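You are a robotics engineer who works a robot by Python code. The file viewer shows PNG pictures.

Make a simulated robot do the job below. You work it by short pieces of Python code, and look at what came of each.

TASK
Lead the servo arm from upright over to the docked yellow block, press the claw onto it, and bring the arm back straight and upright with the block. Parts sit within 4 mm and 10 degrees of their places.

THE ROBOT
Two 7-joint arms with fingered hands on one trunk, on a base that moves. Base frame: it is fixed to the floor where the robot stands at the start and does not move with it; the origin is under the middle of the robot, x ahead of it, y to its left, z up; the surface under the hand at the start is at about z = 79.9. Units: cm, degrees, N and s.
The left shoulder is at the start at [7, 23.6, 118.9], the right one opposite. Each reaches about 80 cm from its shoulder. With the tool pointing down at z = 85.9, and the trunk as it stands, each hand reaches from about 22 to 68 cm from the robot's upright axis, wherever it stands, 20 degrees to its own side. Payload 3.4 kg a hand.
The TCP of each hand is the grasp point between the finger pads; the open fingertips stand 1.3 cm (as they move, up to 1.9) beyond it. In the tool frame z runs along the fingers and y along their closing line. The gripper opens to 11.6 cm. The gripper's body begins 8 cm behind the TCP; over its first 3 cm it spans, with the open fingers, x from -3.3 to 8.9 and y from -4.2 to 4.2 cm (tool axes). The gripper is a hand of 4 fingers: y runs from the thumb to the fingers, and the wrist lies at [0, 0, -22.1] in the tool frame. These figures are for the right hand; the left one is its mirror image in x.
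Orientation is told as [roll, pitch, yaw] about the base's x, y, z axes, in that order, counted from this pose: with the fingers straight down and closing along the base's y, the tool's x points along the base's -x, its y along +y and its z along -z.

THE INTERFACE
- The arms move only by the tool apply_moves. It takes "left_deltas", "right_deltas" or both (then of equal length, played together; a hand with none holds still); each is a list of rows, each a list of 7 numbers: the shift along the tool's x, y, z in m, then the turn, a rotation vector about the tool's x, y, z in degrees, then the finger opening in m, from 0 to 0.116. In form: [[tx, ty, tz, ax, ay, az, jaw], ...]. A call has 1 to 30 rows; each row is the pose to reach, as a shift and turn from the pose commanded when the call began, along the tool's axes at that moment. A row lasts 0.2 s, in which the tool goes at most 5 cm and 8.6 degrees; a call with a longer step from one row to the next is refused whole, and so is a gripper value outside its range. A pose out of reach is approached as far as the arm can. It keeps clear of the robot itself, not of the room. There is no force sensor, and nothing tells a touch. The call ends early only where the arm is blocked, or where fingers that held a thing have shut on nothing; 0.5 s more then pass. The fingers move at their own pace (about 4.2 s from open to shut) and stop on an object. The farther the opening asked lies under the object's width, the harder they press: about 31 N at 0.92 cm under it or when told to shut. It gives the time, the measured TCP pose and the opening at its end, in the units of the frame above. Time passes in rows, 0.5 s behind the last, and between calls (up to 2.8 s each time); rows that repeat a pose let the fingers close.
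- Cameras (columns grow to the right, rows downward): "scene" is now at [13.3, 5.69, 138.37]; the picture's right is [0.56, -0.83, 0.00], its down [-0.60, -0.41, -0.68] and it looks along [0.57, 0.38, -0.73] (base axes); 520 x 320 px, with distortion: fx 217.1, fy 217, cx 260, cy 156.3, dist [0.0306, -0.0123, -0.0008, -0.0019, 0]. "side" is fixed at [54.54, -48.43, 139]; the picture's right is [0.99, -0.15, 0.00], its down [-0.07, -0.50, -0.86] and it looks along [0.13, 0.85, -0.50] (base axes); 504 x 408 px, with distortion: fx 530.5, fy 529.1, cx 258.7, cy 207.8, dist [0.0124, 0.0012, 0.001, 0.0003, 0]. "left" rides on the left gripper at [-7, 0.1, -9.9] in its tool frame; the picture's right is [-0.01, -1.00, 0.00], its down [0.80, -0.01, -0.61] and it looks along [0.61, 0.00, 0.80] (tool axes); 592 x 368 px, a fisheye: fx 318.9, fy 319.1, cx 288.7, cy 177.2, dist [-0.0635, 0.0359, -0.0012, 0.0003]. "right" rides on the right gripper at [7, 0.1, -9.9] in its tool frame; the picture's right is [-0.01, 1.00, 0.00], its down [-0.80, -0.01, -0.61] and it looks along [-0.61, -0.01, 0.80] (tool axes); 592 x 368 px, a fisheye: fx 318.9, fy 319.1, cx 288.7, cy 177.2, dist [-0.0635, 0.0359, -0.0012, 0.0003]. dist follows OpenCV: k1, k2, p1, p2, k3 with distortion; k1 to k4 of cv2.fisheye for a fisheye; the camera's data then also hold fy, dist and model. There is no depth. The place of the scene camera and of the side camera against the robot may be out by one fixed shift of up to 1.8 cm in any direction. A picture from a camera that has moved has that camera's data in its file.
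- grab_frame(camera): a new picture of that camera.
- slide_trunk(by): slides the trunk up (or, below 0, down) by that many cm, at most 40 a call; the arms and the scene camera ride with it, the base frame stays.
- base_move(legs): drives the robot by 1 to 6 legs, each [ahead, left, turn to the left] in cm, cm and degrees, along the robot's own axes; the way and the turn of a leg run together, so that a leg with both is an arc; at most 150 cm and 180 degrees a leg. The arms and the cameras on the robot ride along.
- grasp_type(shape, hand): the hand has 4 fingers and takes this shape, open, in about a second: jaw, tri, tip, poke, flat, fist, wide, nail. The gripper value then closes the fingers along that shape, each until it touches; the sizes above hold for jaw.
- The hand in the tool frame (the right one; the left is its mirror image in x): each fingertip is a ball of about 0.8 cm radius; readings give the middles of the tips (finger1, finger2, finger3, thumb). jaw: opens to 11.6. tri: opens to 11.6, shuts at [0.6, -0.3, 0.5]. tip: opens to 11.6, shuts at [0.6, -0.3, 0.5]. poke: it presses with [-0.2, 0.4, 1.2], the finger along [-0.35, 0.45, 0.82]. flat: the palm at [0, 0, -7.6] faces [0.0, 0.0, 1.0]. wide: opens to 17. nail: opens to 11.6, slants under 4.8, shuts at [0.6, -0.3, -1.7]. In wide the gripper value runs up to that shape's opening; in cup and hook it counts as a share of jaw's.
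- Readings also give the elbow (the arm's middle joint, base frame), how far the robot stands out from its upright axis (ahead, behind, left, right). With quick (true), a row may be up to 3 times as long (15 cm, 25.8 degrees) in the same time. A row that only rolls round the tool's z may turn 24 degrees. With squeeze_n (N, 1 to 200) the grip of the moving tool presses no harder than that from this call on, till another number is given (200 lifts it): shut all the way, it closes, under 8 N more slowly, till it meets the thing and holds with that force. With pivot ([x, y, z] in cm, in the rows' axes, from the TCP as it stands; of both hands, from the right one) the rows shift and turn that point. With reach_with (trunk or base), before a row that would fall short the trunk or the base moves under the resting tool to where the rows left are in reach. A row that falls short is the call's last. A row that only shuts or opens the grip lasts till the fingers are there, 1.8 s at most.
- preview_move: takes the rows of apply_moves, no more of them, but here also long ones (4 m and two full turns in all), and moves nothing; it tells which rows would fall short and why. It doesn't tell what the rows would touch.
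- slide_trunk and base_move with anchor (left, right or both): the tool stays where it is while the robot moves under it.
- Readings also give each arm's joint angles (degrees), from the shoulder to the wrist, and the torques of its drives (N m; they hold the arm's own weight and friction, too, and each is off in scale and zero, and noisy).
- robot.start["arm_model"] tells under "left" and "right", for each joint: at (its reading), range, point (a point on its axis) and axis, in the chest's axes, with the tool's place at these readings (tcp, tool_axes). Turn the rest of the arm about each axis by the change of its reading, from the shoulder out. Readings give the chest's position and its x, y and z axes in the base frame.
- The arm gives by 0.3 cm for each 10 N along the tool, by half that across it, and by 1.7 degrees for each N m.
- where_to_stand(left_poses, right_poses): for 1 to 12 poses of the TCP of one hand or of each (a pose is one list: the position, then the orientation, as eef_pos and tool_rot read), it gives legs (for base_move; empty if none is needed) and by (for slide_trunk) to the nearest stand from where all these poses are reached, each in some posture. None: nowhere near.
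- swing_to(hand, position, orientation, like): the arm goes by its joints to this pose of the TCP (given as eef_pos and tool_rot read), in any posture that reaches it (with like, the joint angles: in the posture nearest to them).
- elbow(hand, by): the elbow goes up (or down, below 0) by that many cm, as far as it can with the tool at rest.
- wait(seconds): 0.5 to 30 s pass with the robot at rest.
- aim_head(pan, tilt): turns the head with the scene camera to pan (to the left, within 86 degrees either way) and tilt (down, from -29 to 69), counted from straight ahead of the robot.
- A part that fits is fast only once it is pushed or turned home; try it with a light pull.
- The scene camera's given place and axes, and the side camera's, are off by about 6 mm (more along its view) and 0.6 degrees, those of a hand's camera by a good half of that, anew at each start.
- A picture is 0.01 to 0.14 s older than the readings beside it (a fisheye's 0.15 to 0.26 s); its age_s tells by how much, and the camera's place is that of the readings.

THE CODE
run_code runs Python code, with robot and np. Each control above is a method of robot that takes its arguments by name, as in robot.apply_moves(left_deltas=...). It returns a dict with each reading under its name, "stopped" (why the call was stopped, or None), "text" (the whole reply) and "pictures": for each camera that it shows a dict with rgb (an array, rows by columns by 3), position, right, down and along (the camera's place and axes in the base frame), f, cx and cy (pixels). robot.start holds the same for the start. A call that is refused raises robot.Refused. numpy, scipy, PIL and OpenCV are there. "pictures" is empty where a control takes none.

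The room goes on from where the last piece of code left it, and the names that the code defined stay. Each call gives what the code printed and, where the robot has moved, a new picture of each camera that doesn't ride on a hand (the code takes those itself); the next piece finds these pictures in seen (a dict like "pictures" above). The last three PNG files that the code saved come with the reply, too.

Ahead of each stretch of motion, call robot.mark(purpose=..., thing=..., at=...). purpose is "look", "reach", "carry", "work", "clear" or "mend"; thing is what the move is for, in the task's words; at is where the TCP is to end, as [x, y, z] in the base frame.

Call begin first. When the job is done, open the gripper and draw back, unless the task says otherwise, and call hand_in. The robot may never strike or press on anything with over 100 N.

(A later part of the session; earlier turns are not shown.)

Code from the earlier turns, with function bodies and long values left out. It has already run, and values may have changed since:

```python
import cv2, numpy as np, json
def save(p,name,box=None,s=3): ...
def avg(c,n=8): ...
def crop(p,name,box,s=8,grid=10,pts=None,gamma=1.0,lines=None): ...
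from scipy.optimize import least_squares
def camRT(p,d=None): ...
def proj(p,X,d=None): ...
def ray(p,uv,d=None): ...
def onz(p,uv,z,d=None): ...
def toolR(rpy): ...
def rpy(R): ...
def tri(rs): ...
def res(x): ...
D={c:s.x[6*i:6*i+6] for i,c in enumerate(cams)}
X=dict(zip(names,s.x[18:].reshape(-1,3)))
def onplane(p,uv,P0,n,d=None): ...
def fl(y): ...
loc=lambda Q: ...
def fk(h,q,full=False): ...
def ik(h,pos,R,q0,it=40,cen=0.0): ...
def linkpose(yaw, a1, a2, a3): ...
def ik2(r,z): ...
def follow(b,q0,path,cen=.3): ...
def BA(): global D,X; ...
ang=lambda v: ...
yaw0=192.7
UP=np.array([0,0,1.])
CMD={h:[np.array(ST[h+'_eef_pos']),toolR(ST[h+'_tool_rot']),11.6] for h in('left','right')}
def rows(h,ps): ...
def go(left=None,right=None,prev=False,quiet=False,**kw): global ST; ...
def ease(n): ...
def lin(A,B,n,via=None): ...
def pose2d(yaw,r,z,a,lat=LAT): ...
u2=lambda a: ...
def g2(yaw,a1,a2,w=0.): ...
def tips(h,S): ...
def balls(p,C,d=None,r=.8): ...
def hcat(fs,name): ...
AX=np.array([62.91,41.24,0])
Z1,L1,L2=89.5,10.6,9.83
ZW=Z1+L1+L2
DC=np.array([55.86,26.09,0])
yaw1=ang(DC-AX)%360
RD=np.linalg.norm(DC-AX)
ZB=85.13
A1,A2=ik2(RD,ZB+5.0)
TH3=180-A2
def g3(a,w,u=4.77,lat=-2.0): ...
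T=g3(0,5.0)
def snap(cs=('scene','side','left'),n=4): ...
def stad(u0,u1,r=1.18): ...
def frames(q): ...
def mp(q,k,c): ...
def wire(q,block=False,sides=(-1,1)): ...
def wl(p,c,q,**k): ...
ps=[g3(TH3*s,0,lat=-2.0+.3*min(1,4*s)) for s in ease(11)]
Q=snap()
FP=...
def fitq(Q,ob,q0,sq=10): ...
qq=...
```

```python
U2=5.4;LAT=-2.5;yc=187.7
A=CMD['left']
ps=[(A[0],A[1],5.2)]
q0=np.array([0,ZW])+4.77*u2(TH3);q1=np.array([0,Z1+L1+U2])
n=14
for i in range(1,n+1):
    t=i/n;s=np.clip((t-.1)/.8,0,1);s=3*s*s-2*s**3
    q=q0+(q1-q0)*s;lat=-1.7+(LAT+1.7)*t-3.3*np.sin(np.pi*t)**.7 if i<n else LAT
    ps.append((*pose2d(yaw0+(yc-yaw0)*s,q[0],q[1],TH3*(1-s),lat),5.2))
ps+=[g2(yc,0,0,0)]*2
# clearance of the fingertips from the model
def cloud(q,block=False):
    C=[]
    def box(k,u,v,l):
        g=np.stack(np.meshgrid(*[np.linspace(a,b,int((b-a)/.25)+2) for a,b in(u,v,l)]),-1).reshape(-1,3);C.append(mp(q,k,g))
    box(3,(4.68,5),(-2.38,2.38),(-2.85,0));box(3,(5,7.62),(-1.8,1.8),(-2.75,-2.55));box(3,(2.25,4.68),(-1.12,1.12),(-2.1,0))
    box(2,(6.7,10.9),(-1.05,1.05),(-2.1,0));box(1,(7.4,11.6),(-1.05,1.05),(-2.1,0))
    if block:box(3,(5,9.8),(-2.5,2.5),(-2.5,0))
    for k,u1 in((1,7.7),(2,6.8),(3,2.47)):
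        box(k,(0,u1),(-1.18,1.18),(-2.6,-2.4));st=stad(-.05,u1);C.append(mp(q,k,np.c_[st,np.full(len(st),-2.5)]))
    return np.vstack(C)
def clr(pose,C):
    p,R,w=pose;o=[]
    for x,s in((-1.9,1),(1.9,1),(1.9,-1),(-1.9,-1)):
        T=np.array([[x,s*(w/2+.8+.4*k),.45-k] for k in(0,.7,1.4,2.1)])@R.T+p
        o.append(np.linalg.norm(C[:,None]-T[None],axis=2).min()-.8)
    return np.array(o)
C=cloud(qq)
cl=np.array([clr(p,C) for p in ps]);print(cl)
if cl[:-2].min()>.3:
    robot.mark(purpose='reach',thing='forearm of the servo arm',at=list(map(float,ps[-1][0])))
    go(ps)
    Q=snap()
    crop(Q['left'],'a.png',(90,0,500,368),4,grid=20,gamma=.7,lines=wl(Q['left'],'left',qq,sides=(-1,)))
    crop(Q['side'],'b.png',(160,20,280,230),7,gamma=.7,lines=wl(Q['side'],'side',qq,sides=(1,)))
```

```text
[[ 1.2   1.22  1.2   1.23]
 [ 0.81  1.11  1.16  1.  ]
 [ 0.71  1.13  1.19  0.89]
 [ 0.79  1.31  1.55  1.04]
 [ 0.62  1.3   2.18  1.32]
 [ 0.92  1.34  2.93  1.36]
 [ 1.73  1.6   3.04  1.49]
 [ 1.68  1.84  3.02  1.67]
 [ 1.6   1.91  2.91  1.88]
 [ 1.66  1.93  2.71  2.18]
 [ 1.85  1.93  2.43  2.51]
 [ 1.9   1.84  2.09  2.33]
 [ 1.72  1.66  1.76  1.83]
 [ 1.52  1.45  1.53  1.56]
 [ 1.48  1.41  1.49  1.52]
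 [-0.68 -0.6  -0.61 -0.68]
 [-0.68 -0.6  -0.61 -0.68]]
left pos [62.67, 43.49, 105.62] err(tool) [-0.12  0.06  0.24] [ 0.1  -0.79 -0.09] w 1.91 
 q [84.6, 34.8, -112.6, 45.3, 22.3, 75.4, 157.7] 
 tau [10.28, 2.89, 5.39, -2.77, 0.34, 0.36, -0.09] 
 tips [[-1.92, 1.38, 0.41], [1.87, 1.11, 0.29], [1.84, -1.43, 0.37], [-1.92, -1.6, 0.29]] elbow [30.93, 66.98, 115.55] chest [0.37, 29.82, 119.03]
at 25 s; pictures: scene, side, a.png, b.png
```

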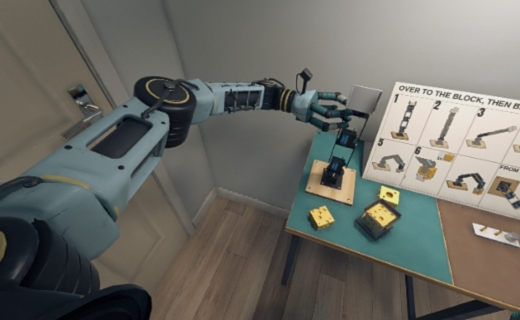

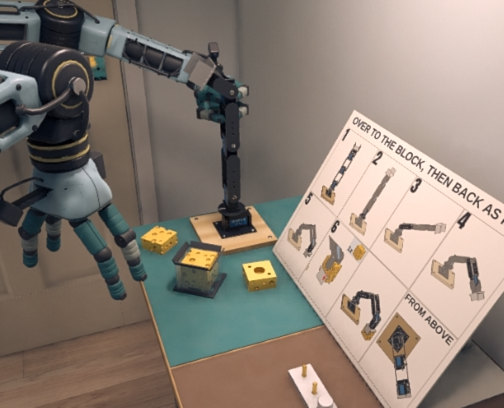

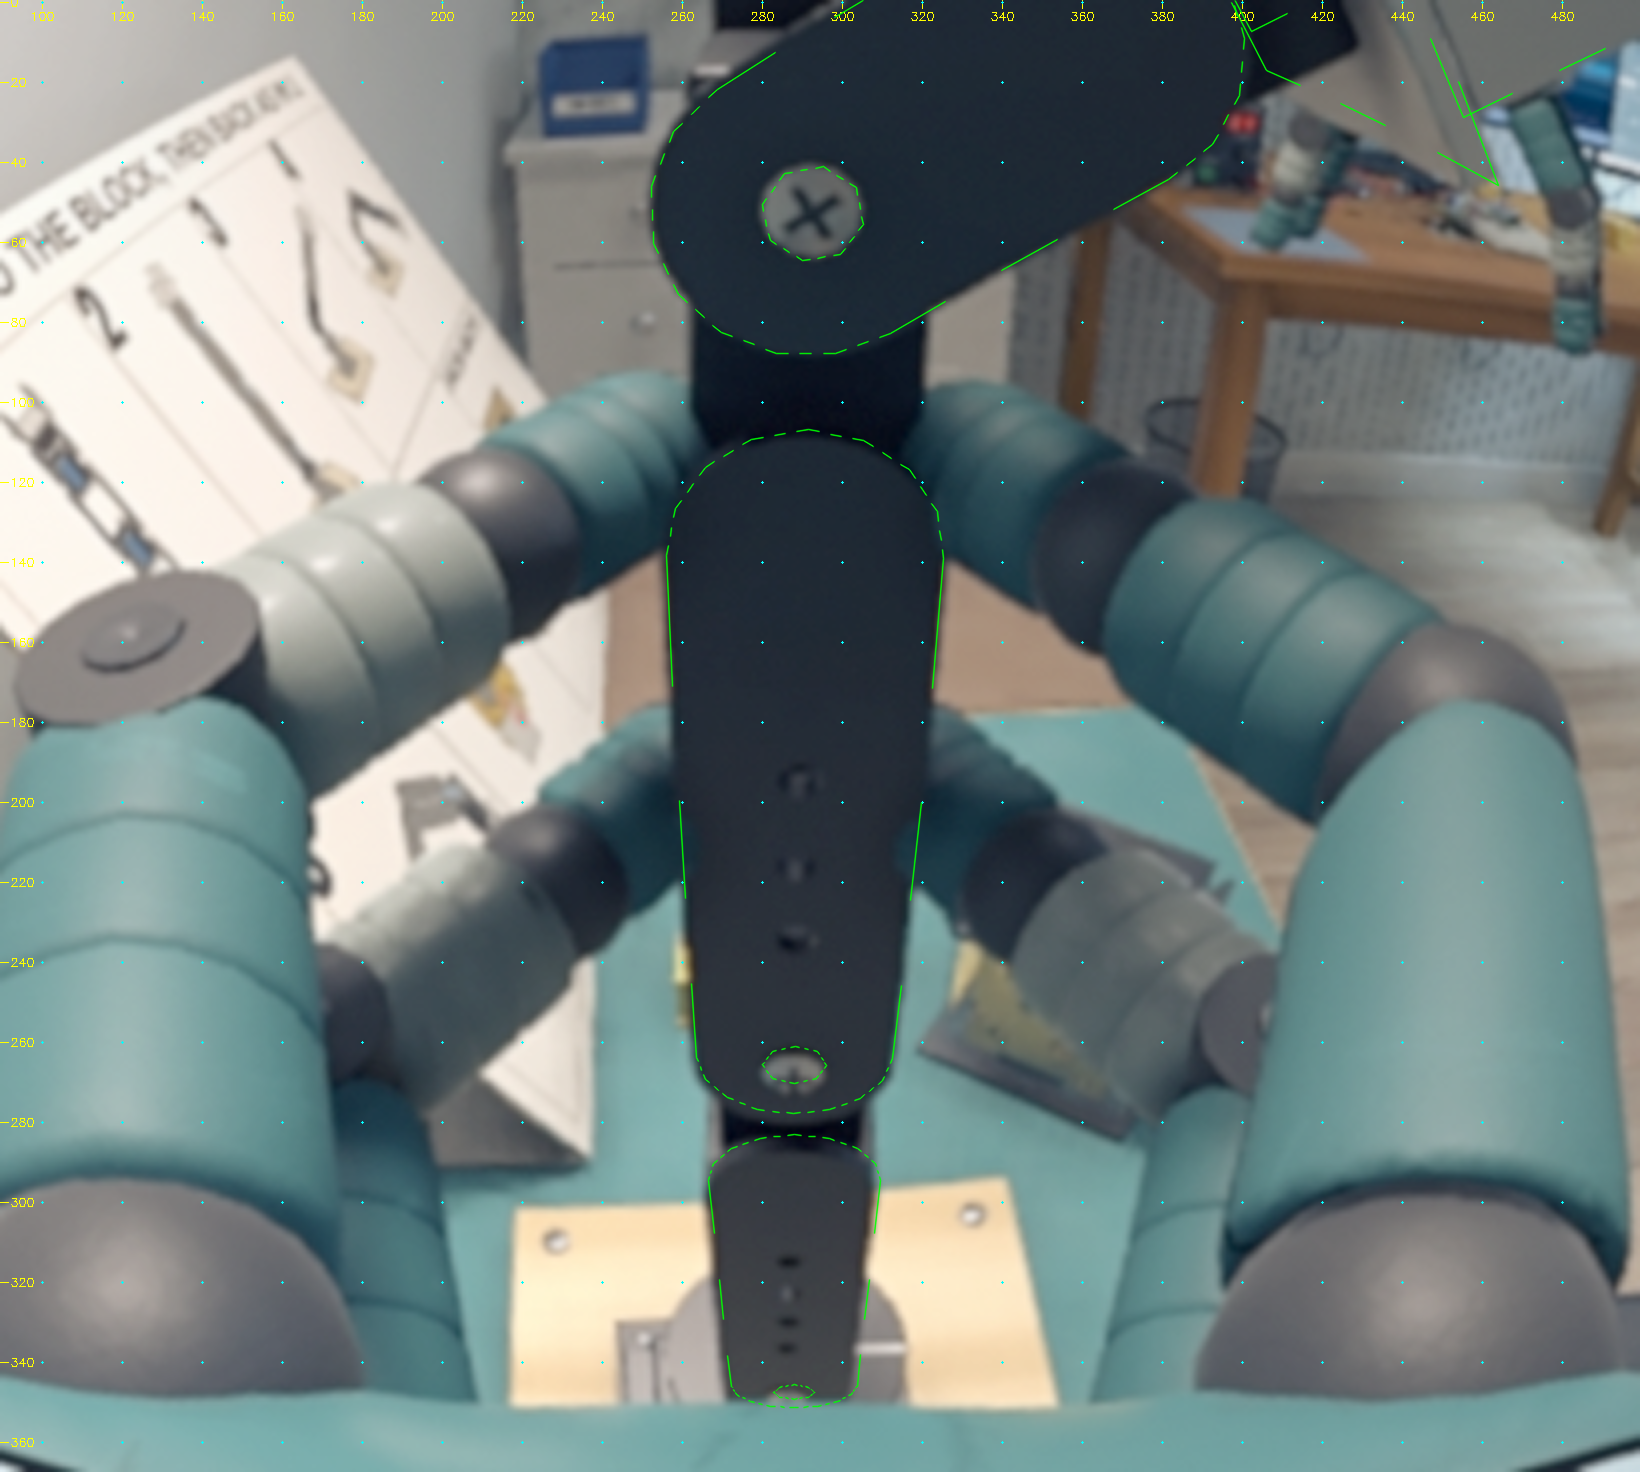

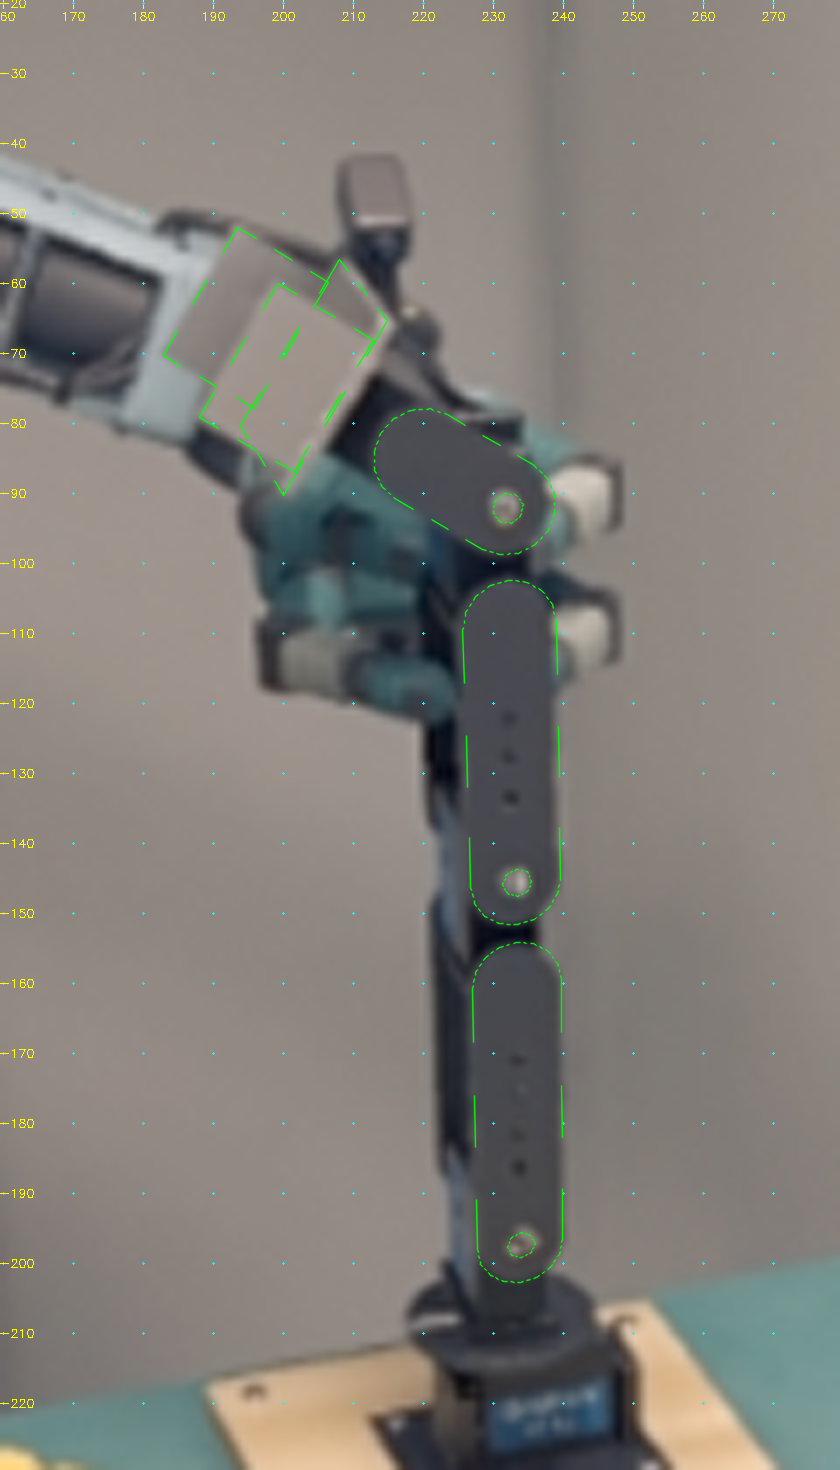

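```python
TH=55.7;LAT=-2.3
def solve(r,z,u,th=None):
    th=TH if th is None else th
    return least_squares(lambda a:np.array([0,Z1])+L1*u2(a[0])+L2*u2(a[1])+u*u2(a[1]+th)-[r,z],[45,115]).x
for z in (88,87,86,85,84,83,82.5):a=solve(RD,z,7.62);print(z,a,a[1]+TH)
H=solve(RD,87.6,7.62)
def sm(t):t=np.clip(t,0,1);return .4*t+.6*(3*t*t-2*t**3)
n=28
over=[g2(yc+(yaw1-yc)*sm(t/.8),H[0]*sm(t),H[1]*sm(t)) for t in np.arange(1,n+1)/n]
r=go(over+[g2(yaw1,A1,A2)],prev=True)
r2=go(over[1::2]+[g2(yaw1,A1,A2)]+over[::-2]+[g2(yaw0,0,0)],prev=True)
if r['text'].startswith('every'):
    robot.mark(purpose='work',thing='servo arm, over to the docked yellow block',at=list(map(float,over[-1][0])))
    go(over)
    Q=snap(('scene','side','left','right'));qq=np.array([yaw1,H[0],H[1],H[1]+TH])
    allp=np.array(list(X.values()))
    crop(Q['left'],'a.png',(150,0,592,368),3,grid=20,gamma=.7,lines=wl(Q['left'],'left',qq,sides=(-1,)))
    crop(Q['side'],'b.png',(150,150,270,305),9,gamma=.7,lines=wl(Q['side'],'side',qq,sides=(1,)))
    crop(Q['right'],'c.png',(230,195,370,350),9,gamma=.7,lines=wl(Q['right'],'right',qq,sides=()),pts=proj(Q['right'],allp,D['right']))
```

```text
88 [ 30.91 109.22] 164.92241987854118
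87 [ 34.81 112.4 ] 168.1043356766483
86 [ 38.9  115.43] 171.1257349993775
85 [ 43.16 118.26] 173.9628714164498
84 [ 47.55 120.89] 176.59396218122134
83 [ 52.07 123.3 ] 178.9996494381574
82.5 [ 54.37 124.41] 180.11261961887348
every row is in reach
left fingertips at the last pose, as now bent (base frame): [[54.7, 28.1, 92.6], [56.0, 31.1, 94.6], [56.7, 32.3, 92.6], [55.3, 29.6, 90.2]]
every row is in reach
left fingertips at the last pose, as now bent (base frame): [[63.8, 43.4, 107.4], [63.6, 43.4, 103.6], [61.1, 42.8, 103.6], [60.9, 42.8, 107.4]]
left pos [56.53, 32.1, 96.67] err(tool) [-0.18  0.19  0.37] [-0.11 -1.64 -0.11] w 1.92 
 q [4.1, 14.8, -31.8, 108.7, -17.9, -16.6, 11.6] 
 tau [2.72, -0.14, 3.51, 6.14, -0.61, 0.02, -0.21] 
 tips [[-1.91, 1.3, 0.29], [1.85, 0.97, 0.31], [1.87, -1.33, 0.31], [-1.76, -1.59, 0.1]] elbow [11.1, 58.97, 92.18] chest [0.44, 29.73, 119.06]
at 32 s; pictures: scene, side, a.png, b.png, c.png
```

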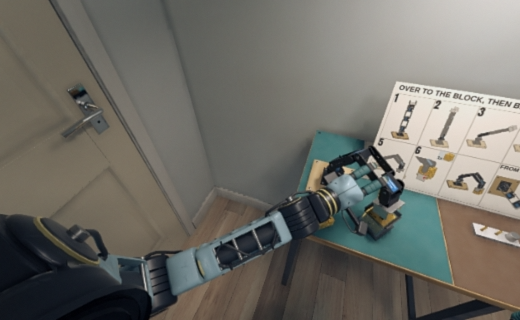

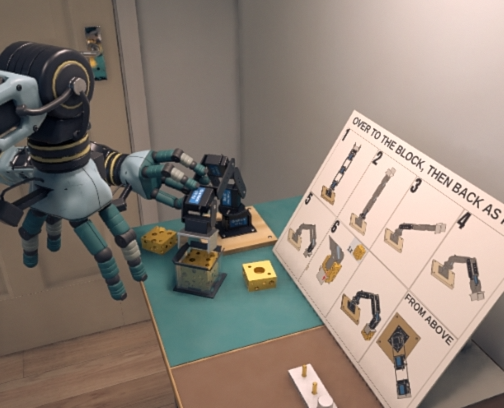

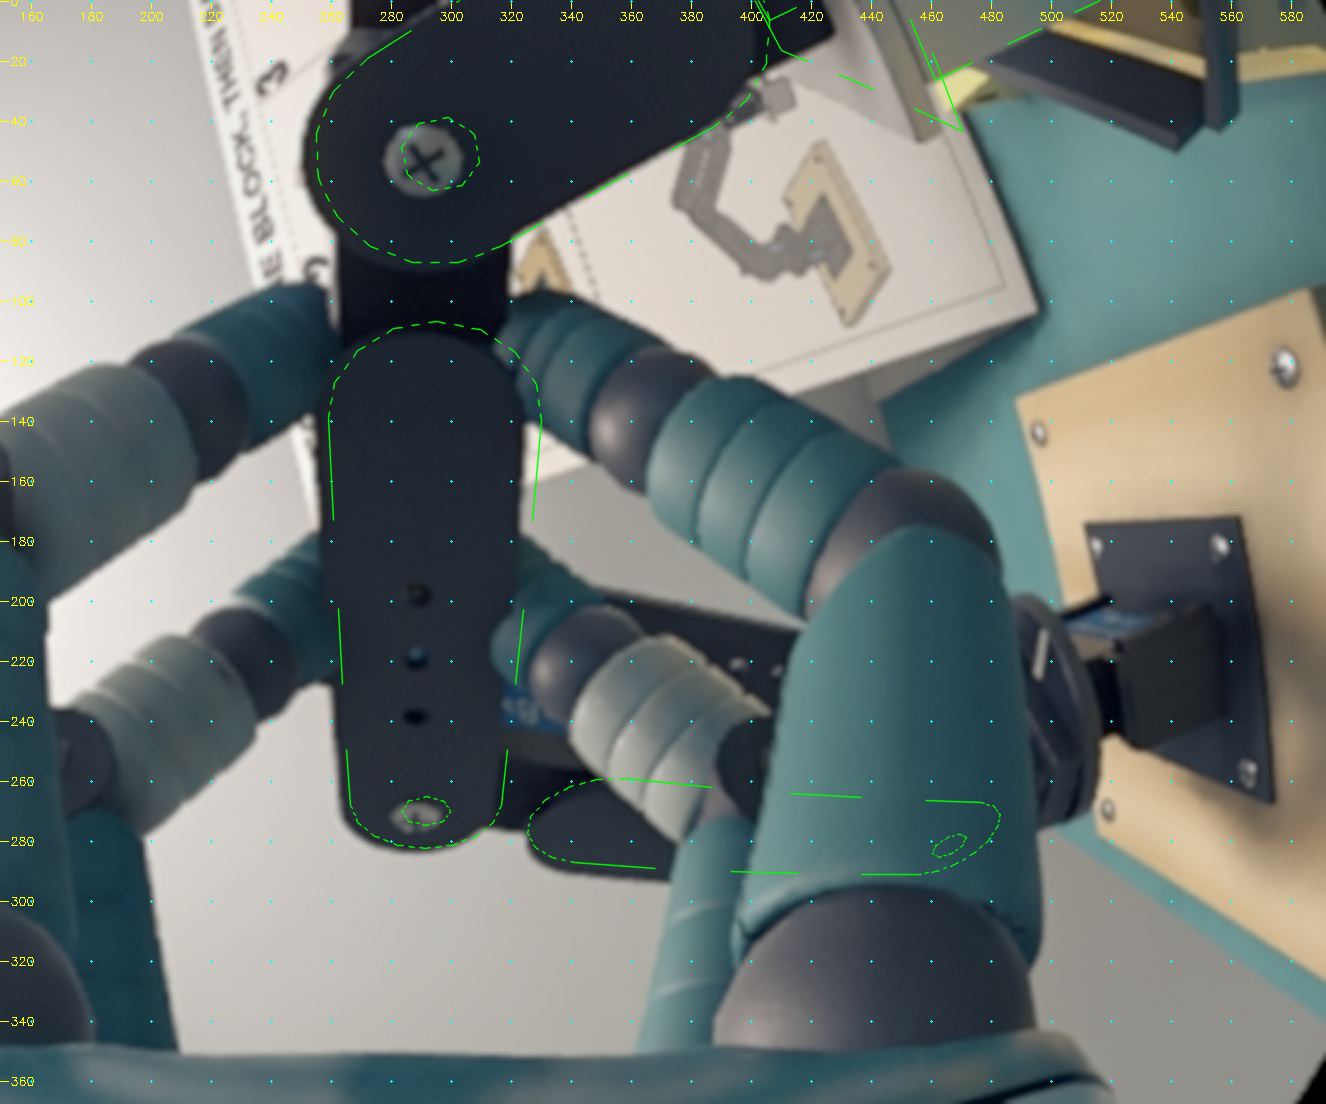

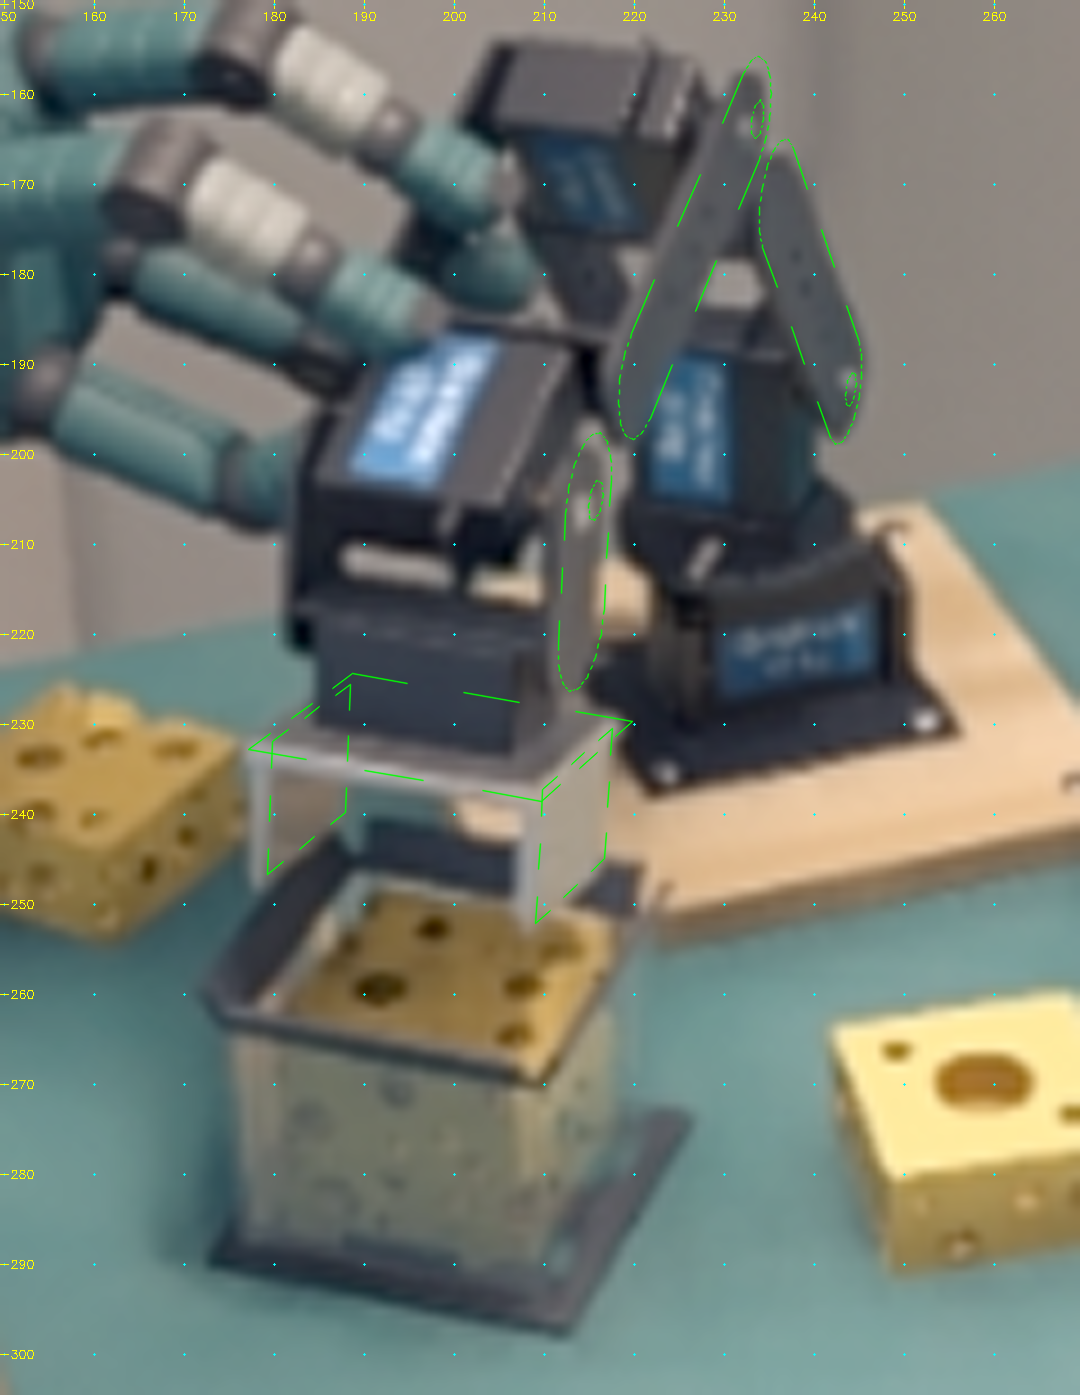

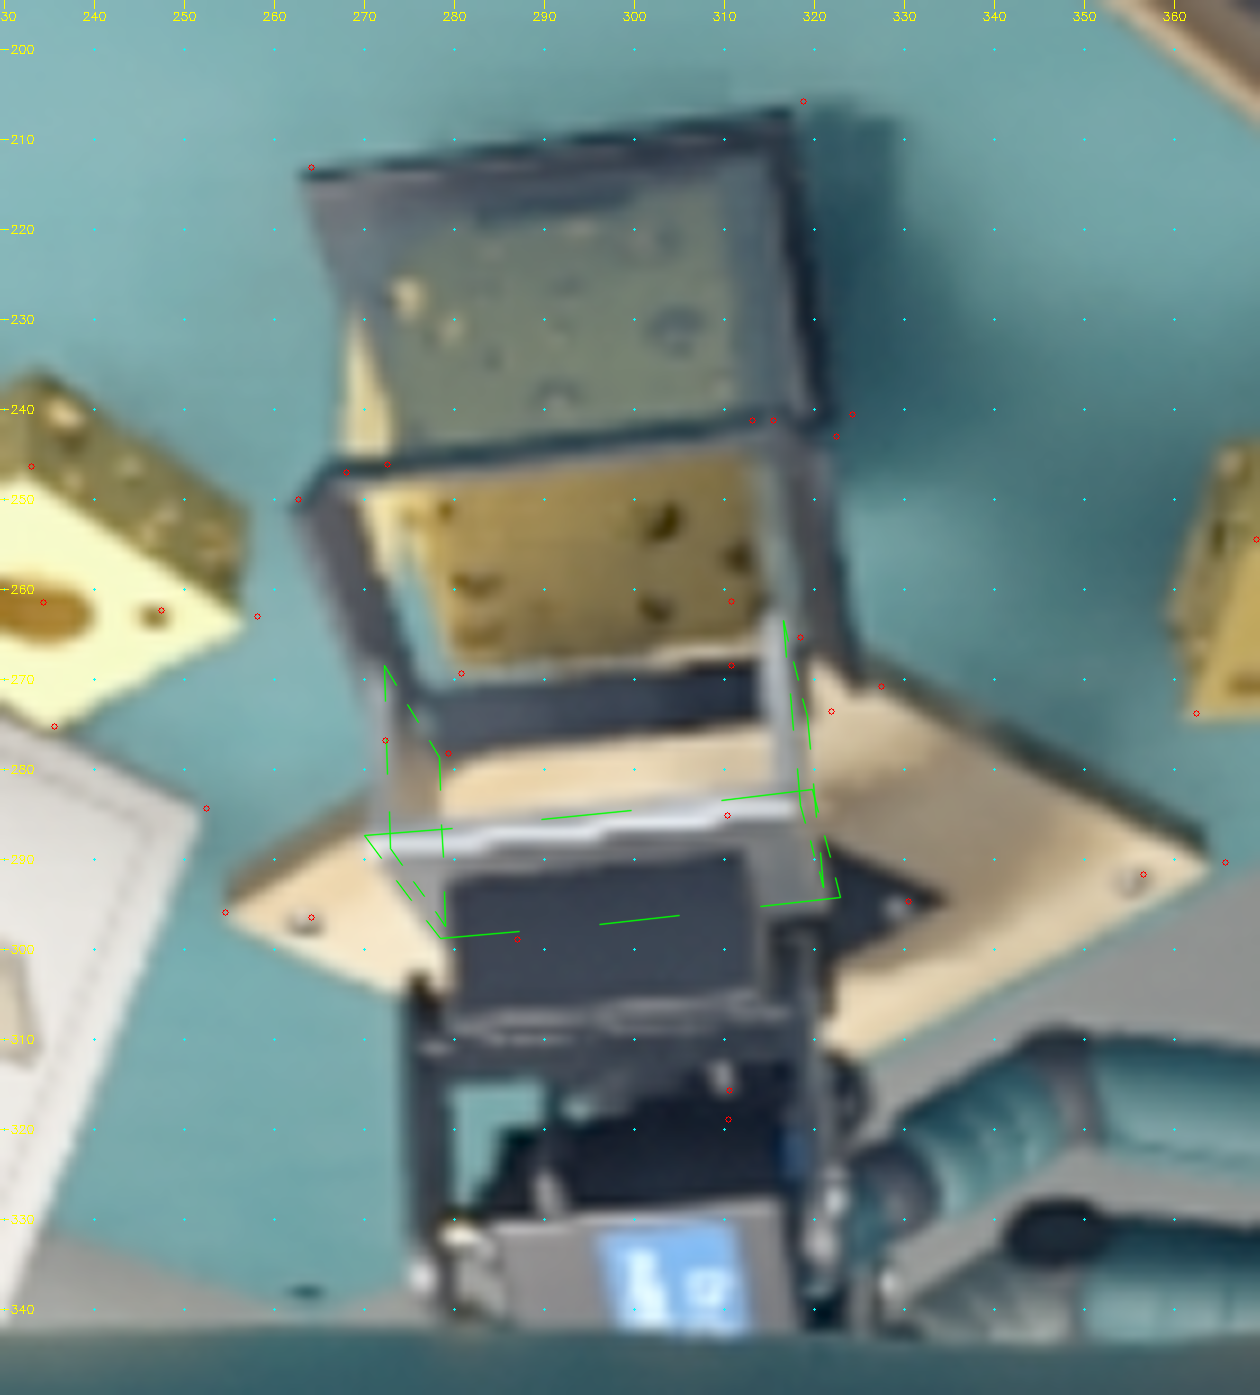

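```python
qh=fitq(Q,{'left':dict(j3L=(291,53.5),j2L=(288,271.7),pLf=(464,44),s2=(577.7,122),s3=(495.7,144),p2=(556,182),p1=(565.3,257),G1=(496,103)),
'side':dict(j3R=(214.3,206),j2R=(232.5,163.3),j1R=(243.3,191.5),tRb=(208.3,252.5),tLb=(178.3,247.5)),
'right':dict(tLb=(315.7,262.5),tRb=(271.3,269),h1=(246.7,263),hc=(233.7,262.3),s3=(263.5,297),s1=(355.3,292.7),p1=(329.3,295.4),j3R=(276.4,336.4))},qq)
print(qq,mp(qh,3,[7.62,0,0]),DC)
Qh=Q
crop(Q['right'],'a.png',(255,235,335,310),16,gamma=.8)
crop(Q['side'],'b.png',(165,220,230,280),18,gamma=.8)
```

```text
q [245.    33.74 109.9  165.21] +- [0.15 0.35 0.34 0.59] cost 30.3 [[ 0.13 -0.23 -0.25  0.13  0.22 -0.52]
 [ 0.03  0.04  0.   -0.    0.    0.  ]
 [-0.02 -0.13  0.02  0.02  0.13 -0.03]]
[245.05  32.45 110.51 166.21] [55.69 25.76 87.6 ] [55.86 26.09  0.  ]
at 32 s; pictures: a.png, b.png
```

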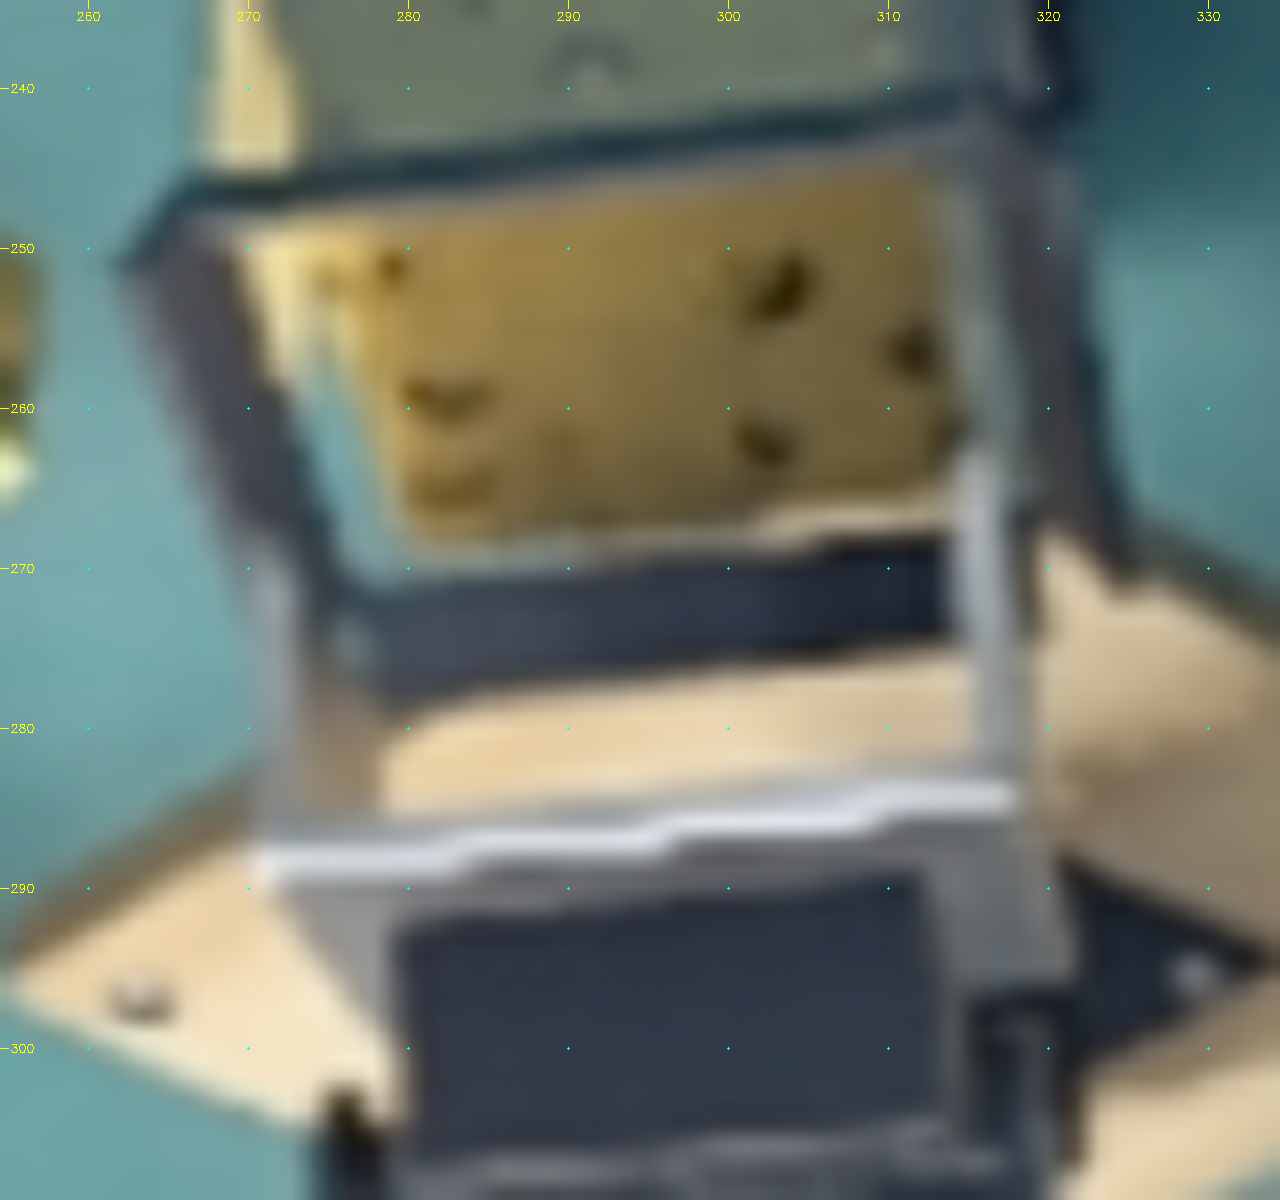

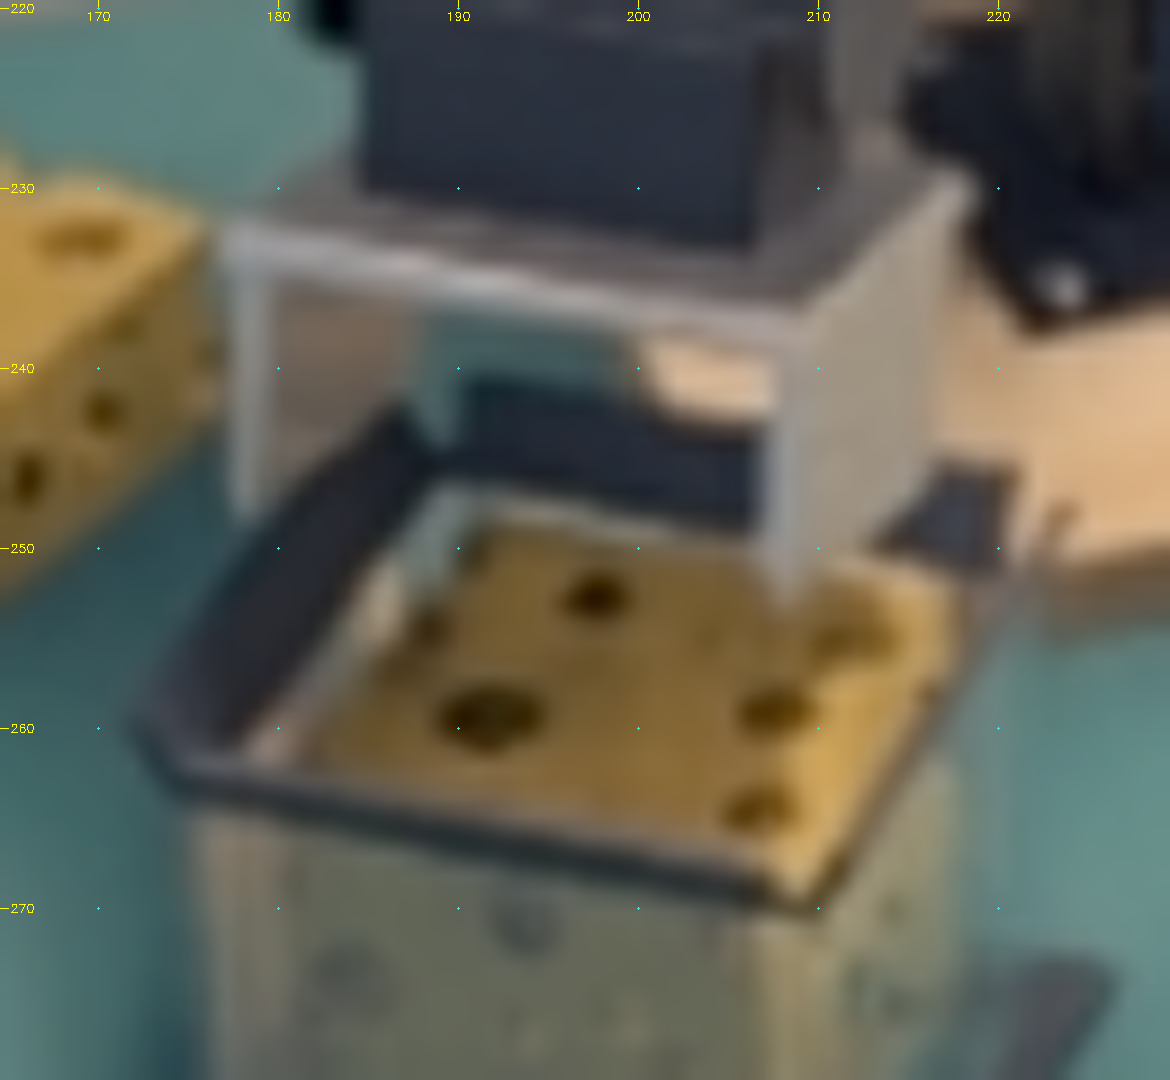

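```python
for n in ['s2','s3','p1','p2','p3','G1','s4','W3','F5','F6','F8']:print(n,proj(Qh['left'],X[n],D['left']))
ps=[g2(yaw1,*solve(RD-.3*s,87.6-2.0*s,7.62)) for s in ease(5)]
robot.mark(purpose='work',thing='claw onto the docked yellow block',at=list(map(float,ps[-1][0])))
go(ps)
Q=snap(('scene','side','left','right'));a=solve(RD,85.6,7.62);qq=np.array([yaw1,a[0],a[1],a[1]+TH])
crop(Q['left'],'a.png',(230,0,592,300),4,grid=20,gamma=.7,lines=wl(Q['left'],'left',qq,sides=(-1,)),pts=proj(Q['left'],allp,D['left']))
crop(Q['right'],'b.png',(255,225,335,300),14,gamma=.8)
crop(Q['side'],'c.png',(165,225,230,285),16,gamma=.8,lines=wl(Q['side'],'side',qq,sides=()))
```

```text
s2 [[582.79 114.62]]
s3 [[499.72 138.15]]
p1 [[572.05 249.22]]
p2 [[561.82 174.05]]
p3 [[520.17 176.25]]
G1 [[498.72  97.38]]
s4 [[523.76 264.01]]
W3 [[491.58 126.19]]
F5 [[549.45  42.31]]
F6 [[473.13  12.93]]
F8 [[564.28  36.34]]
left pos [56.16, 31.57, 95.29] err(tool) [-0.02  0.11  0.26] [ 0.   -1.55 -0.1 ] w 1.95 
 q [3.0, 13.3, -32.3, 106.9, -23.2, -15.4, 8.2] 
 tau [2.47, -1.52, 1.14, 6.04, -0.45, 0.45, -0.16] 
 tips [[-1.91, 1.3, 0.29], [1.85, 0.97, 0.31], [1.87, -1.33, 0.31], [-1.82, -1.62, 0.33]] elbow [10.6, 58.62, 92.26] chest [0.46, 29.74, 118.81]
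at 33 s; pictures: scene, side, a.png, b.png, c.png
```

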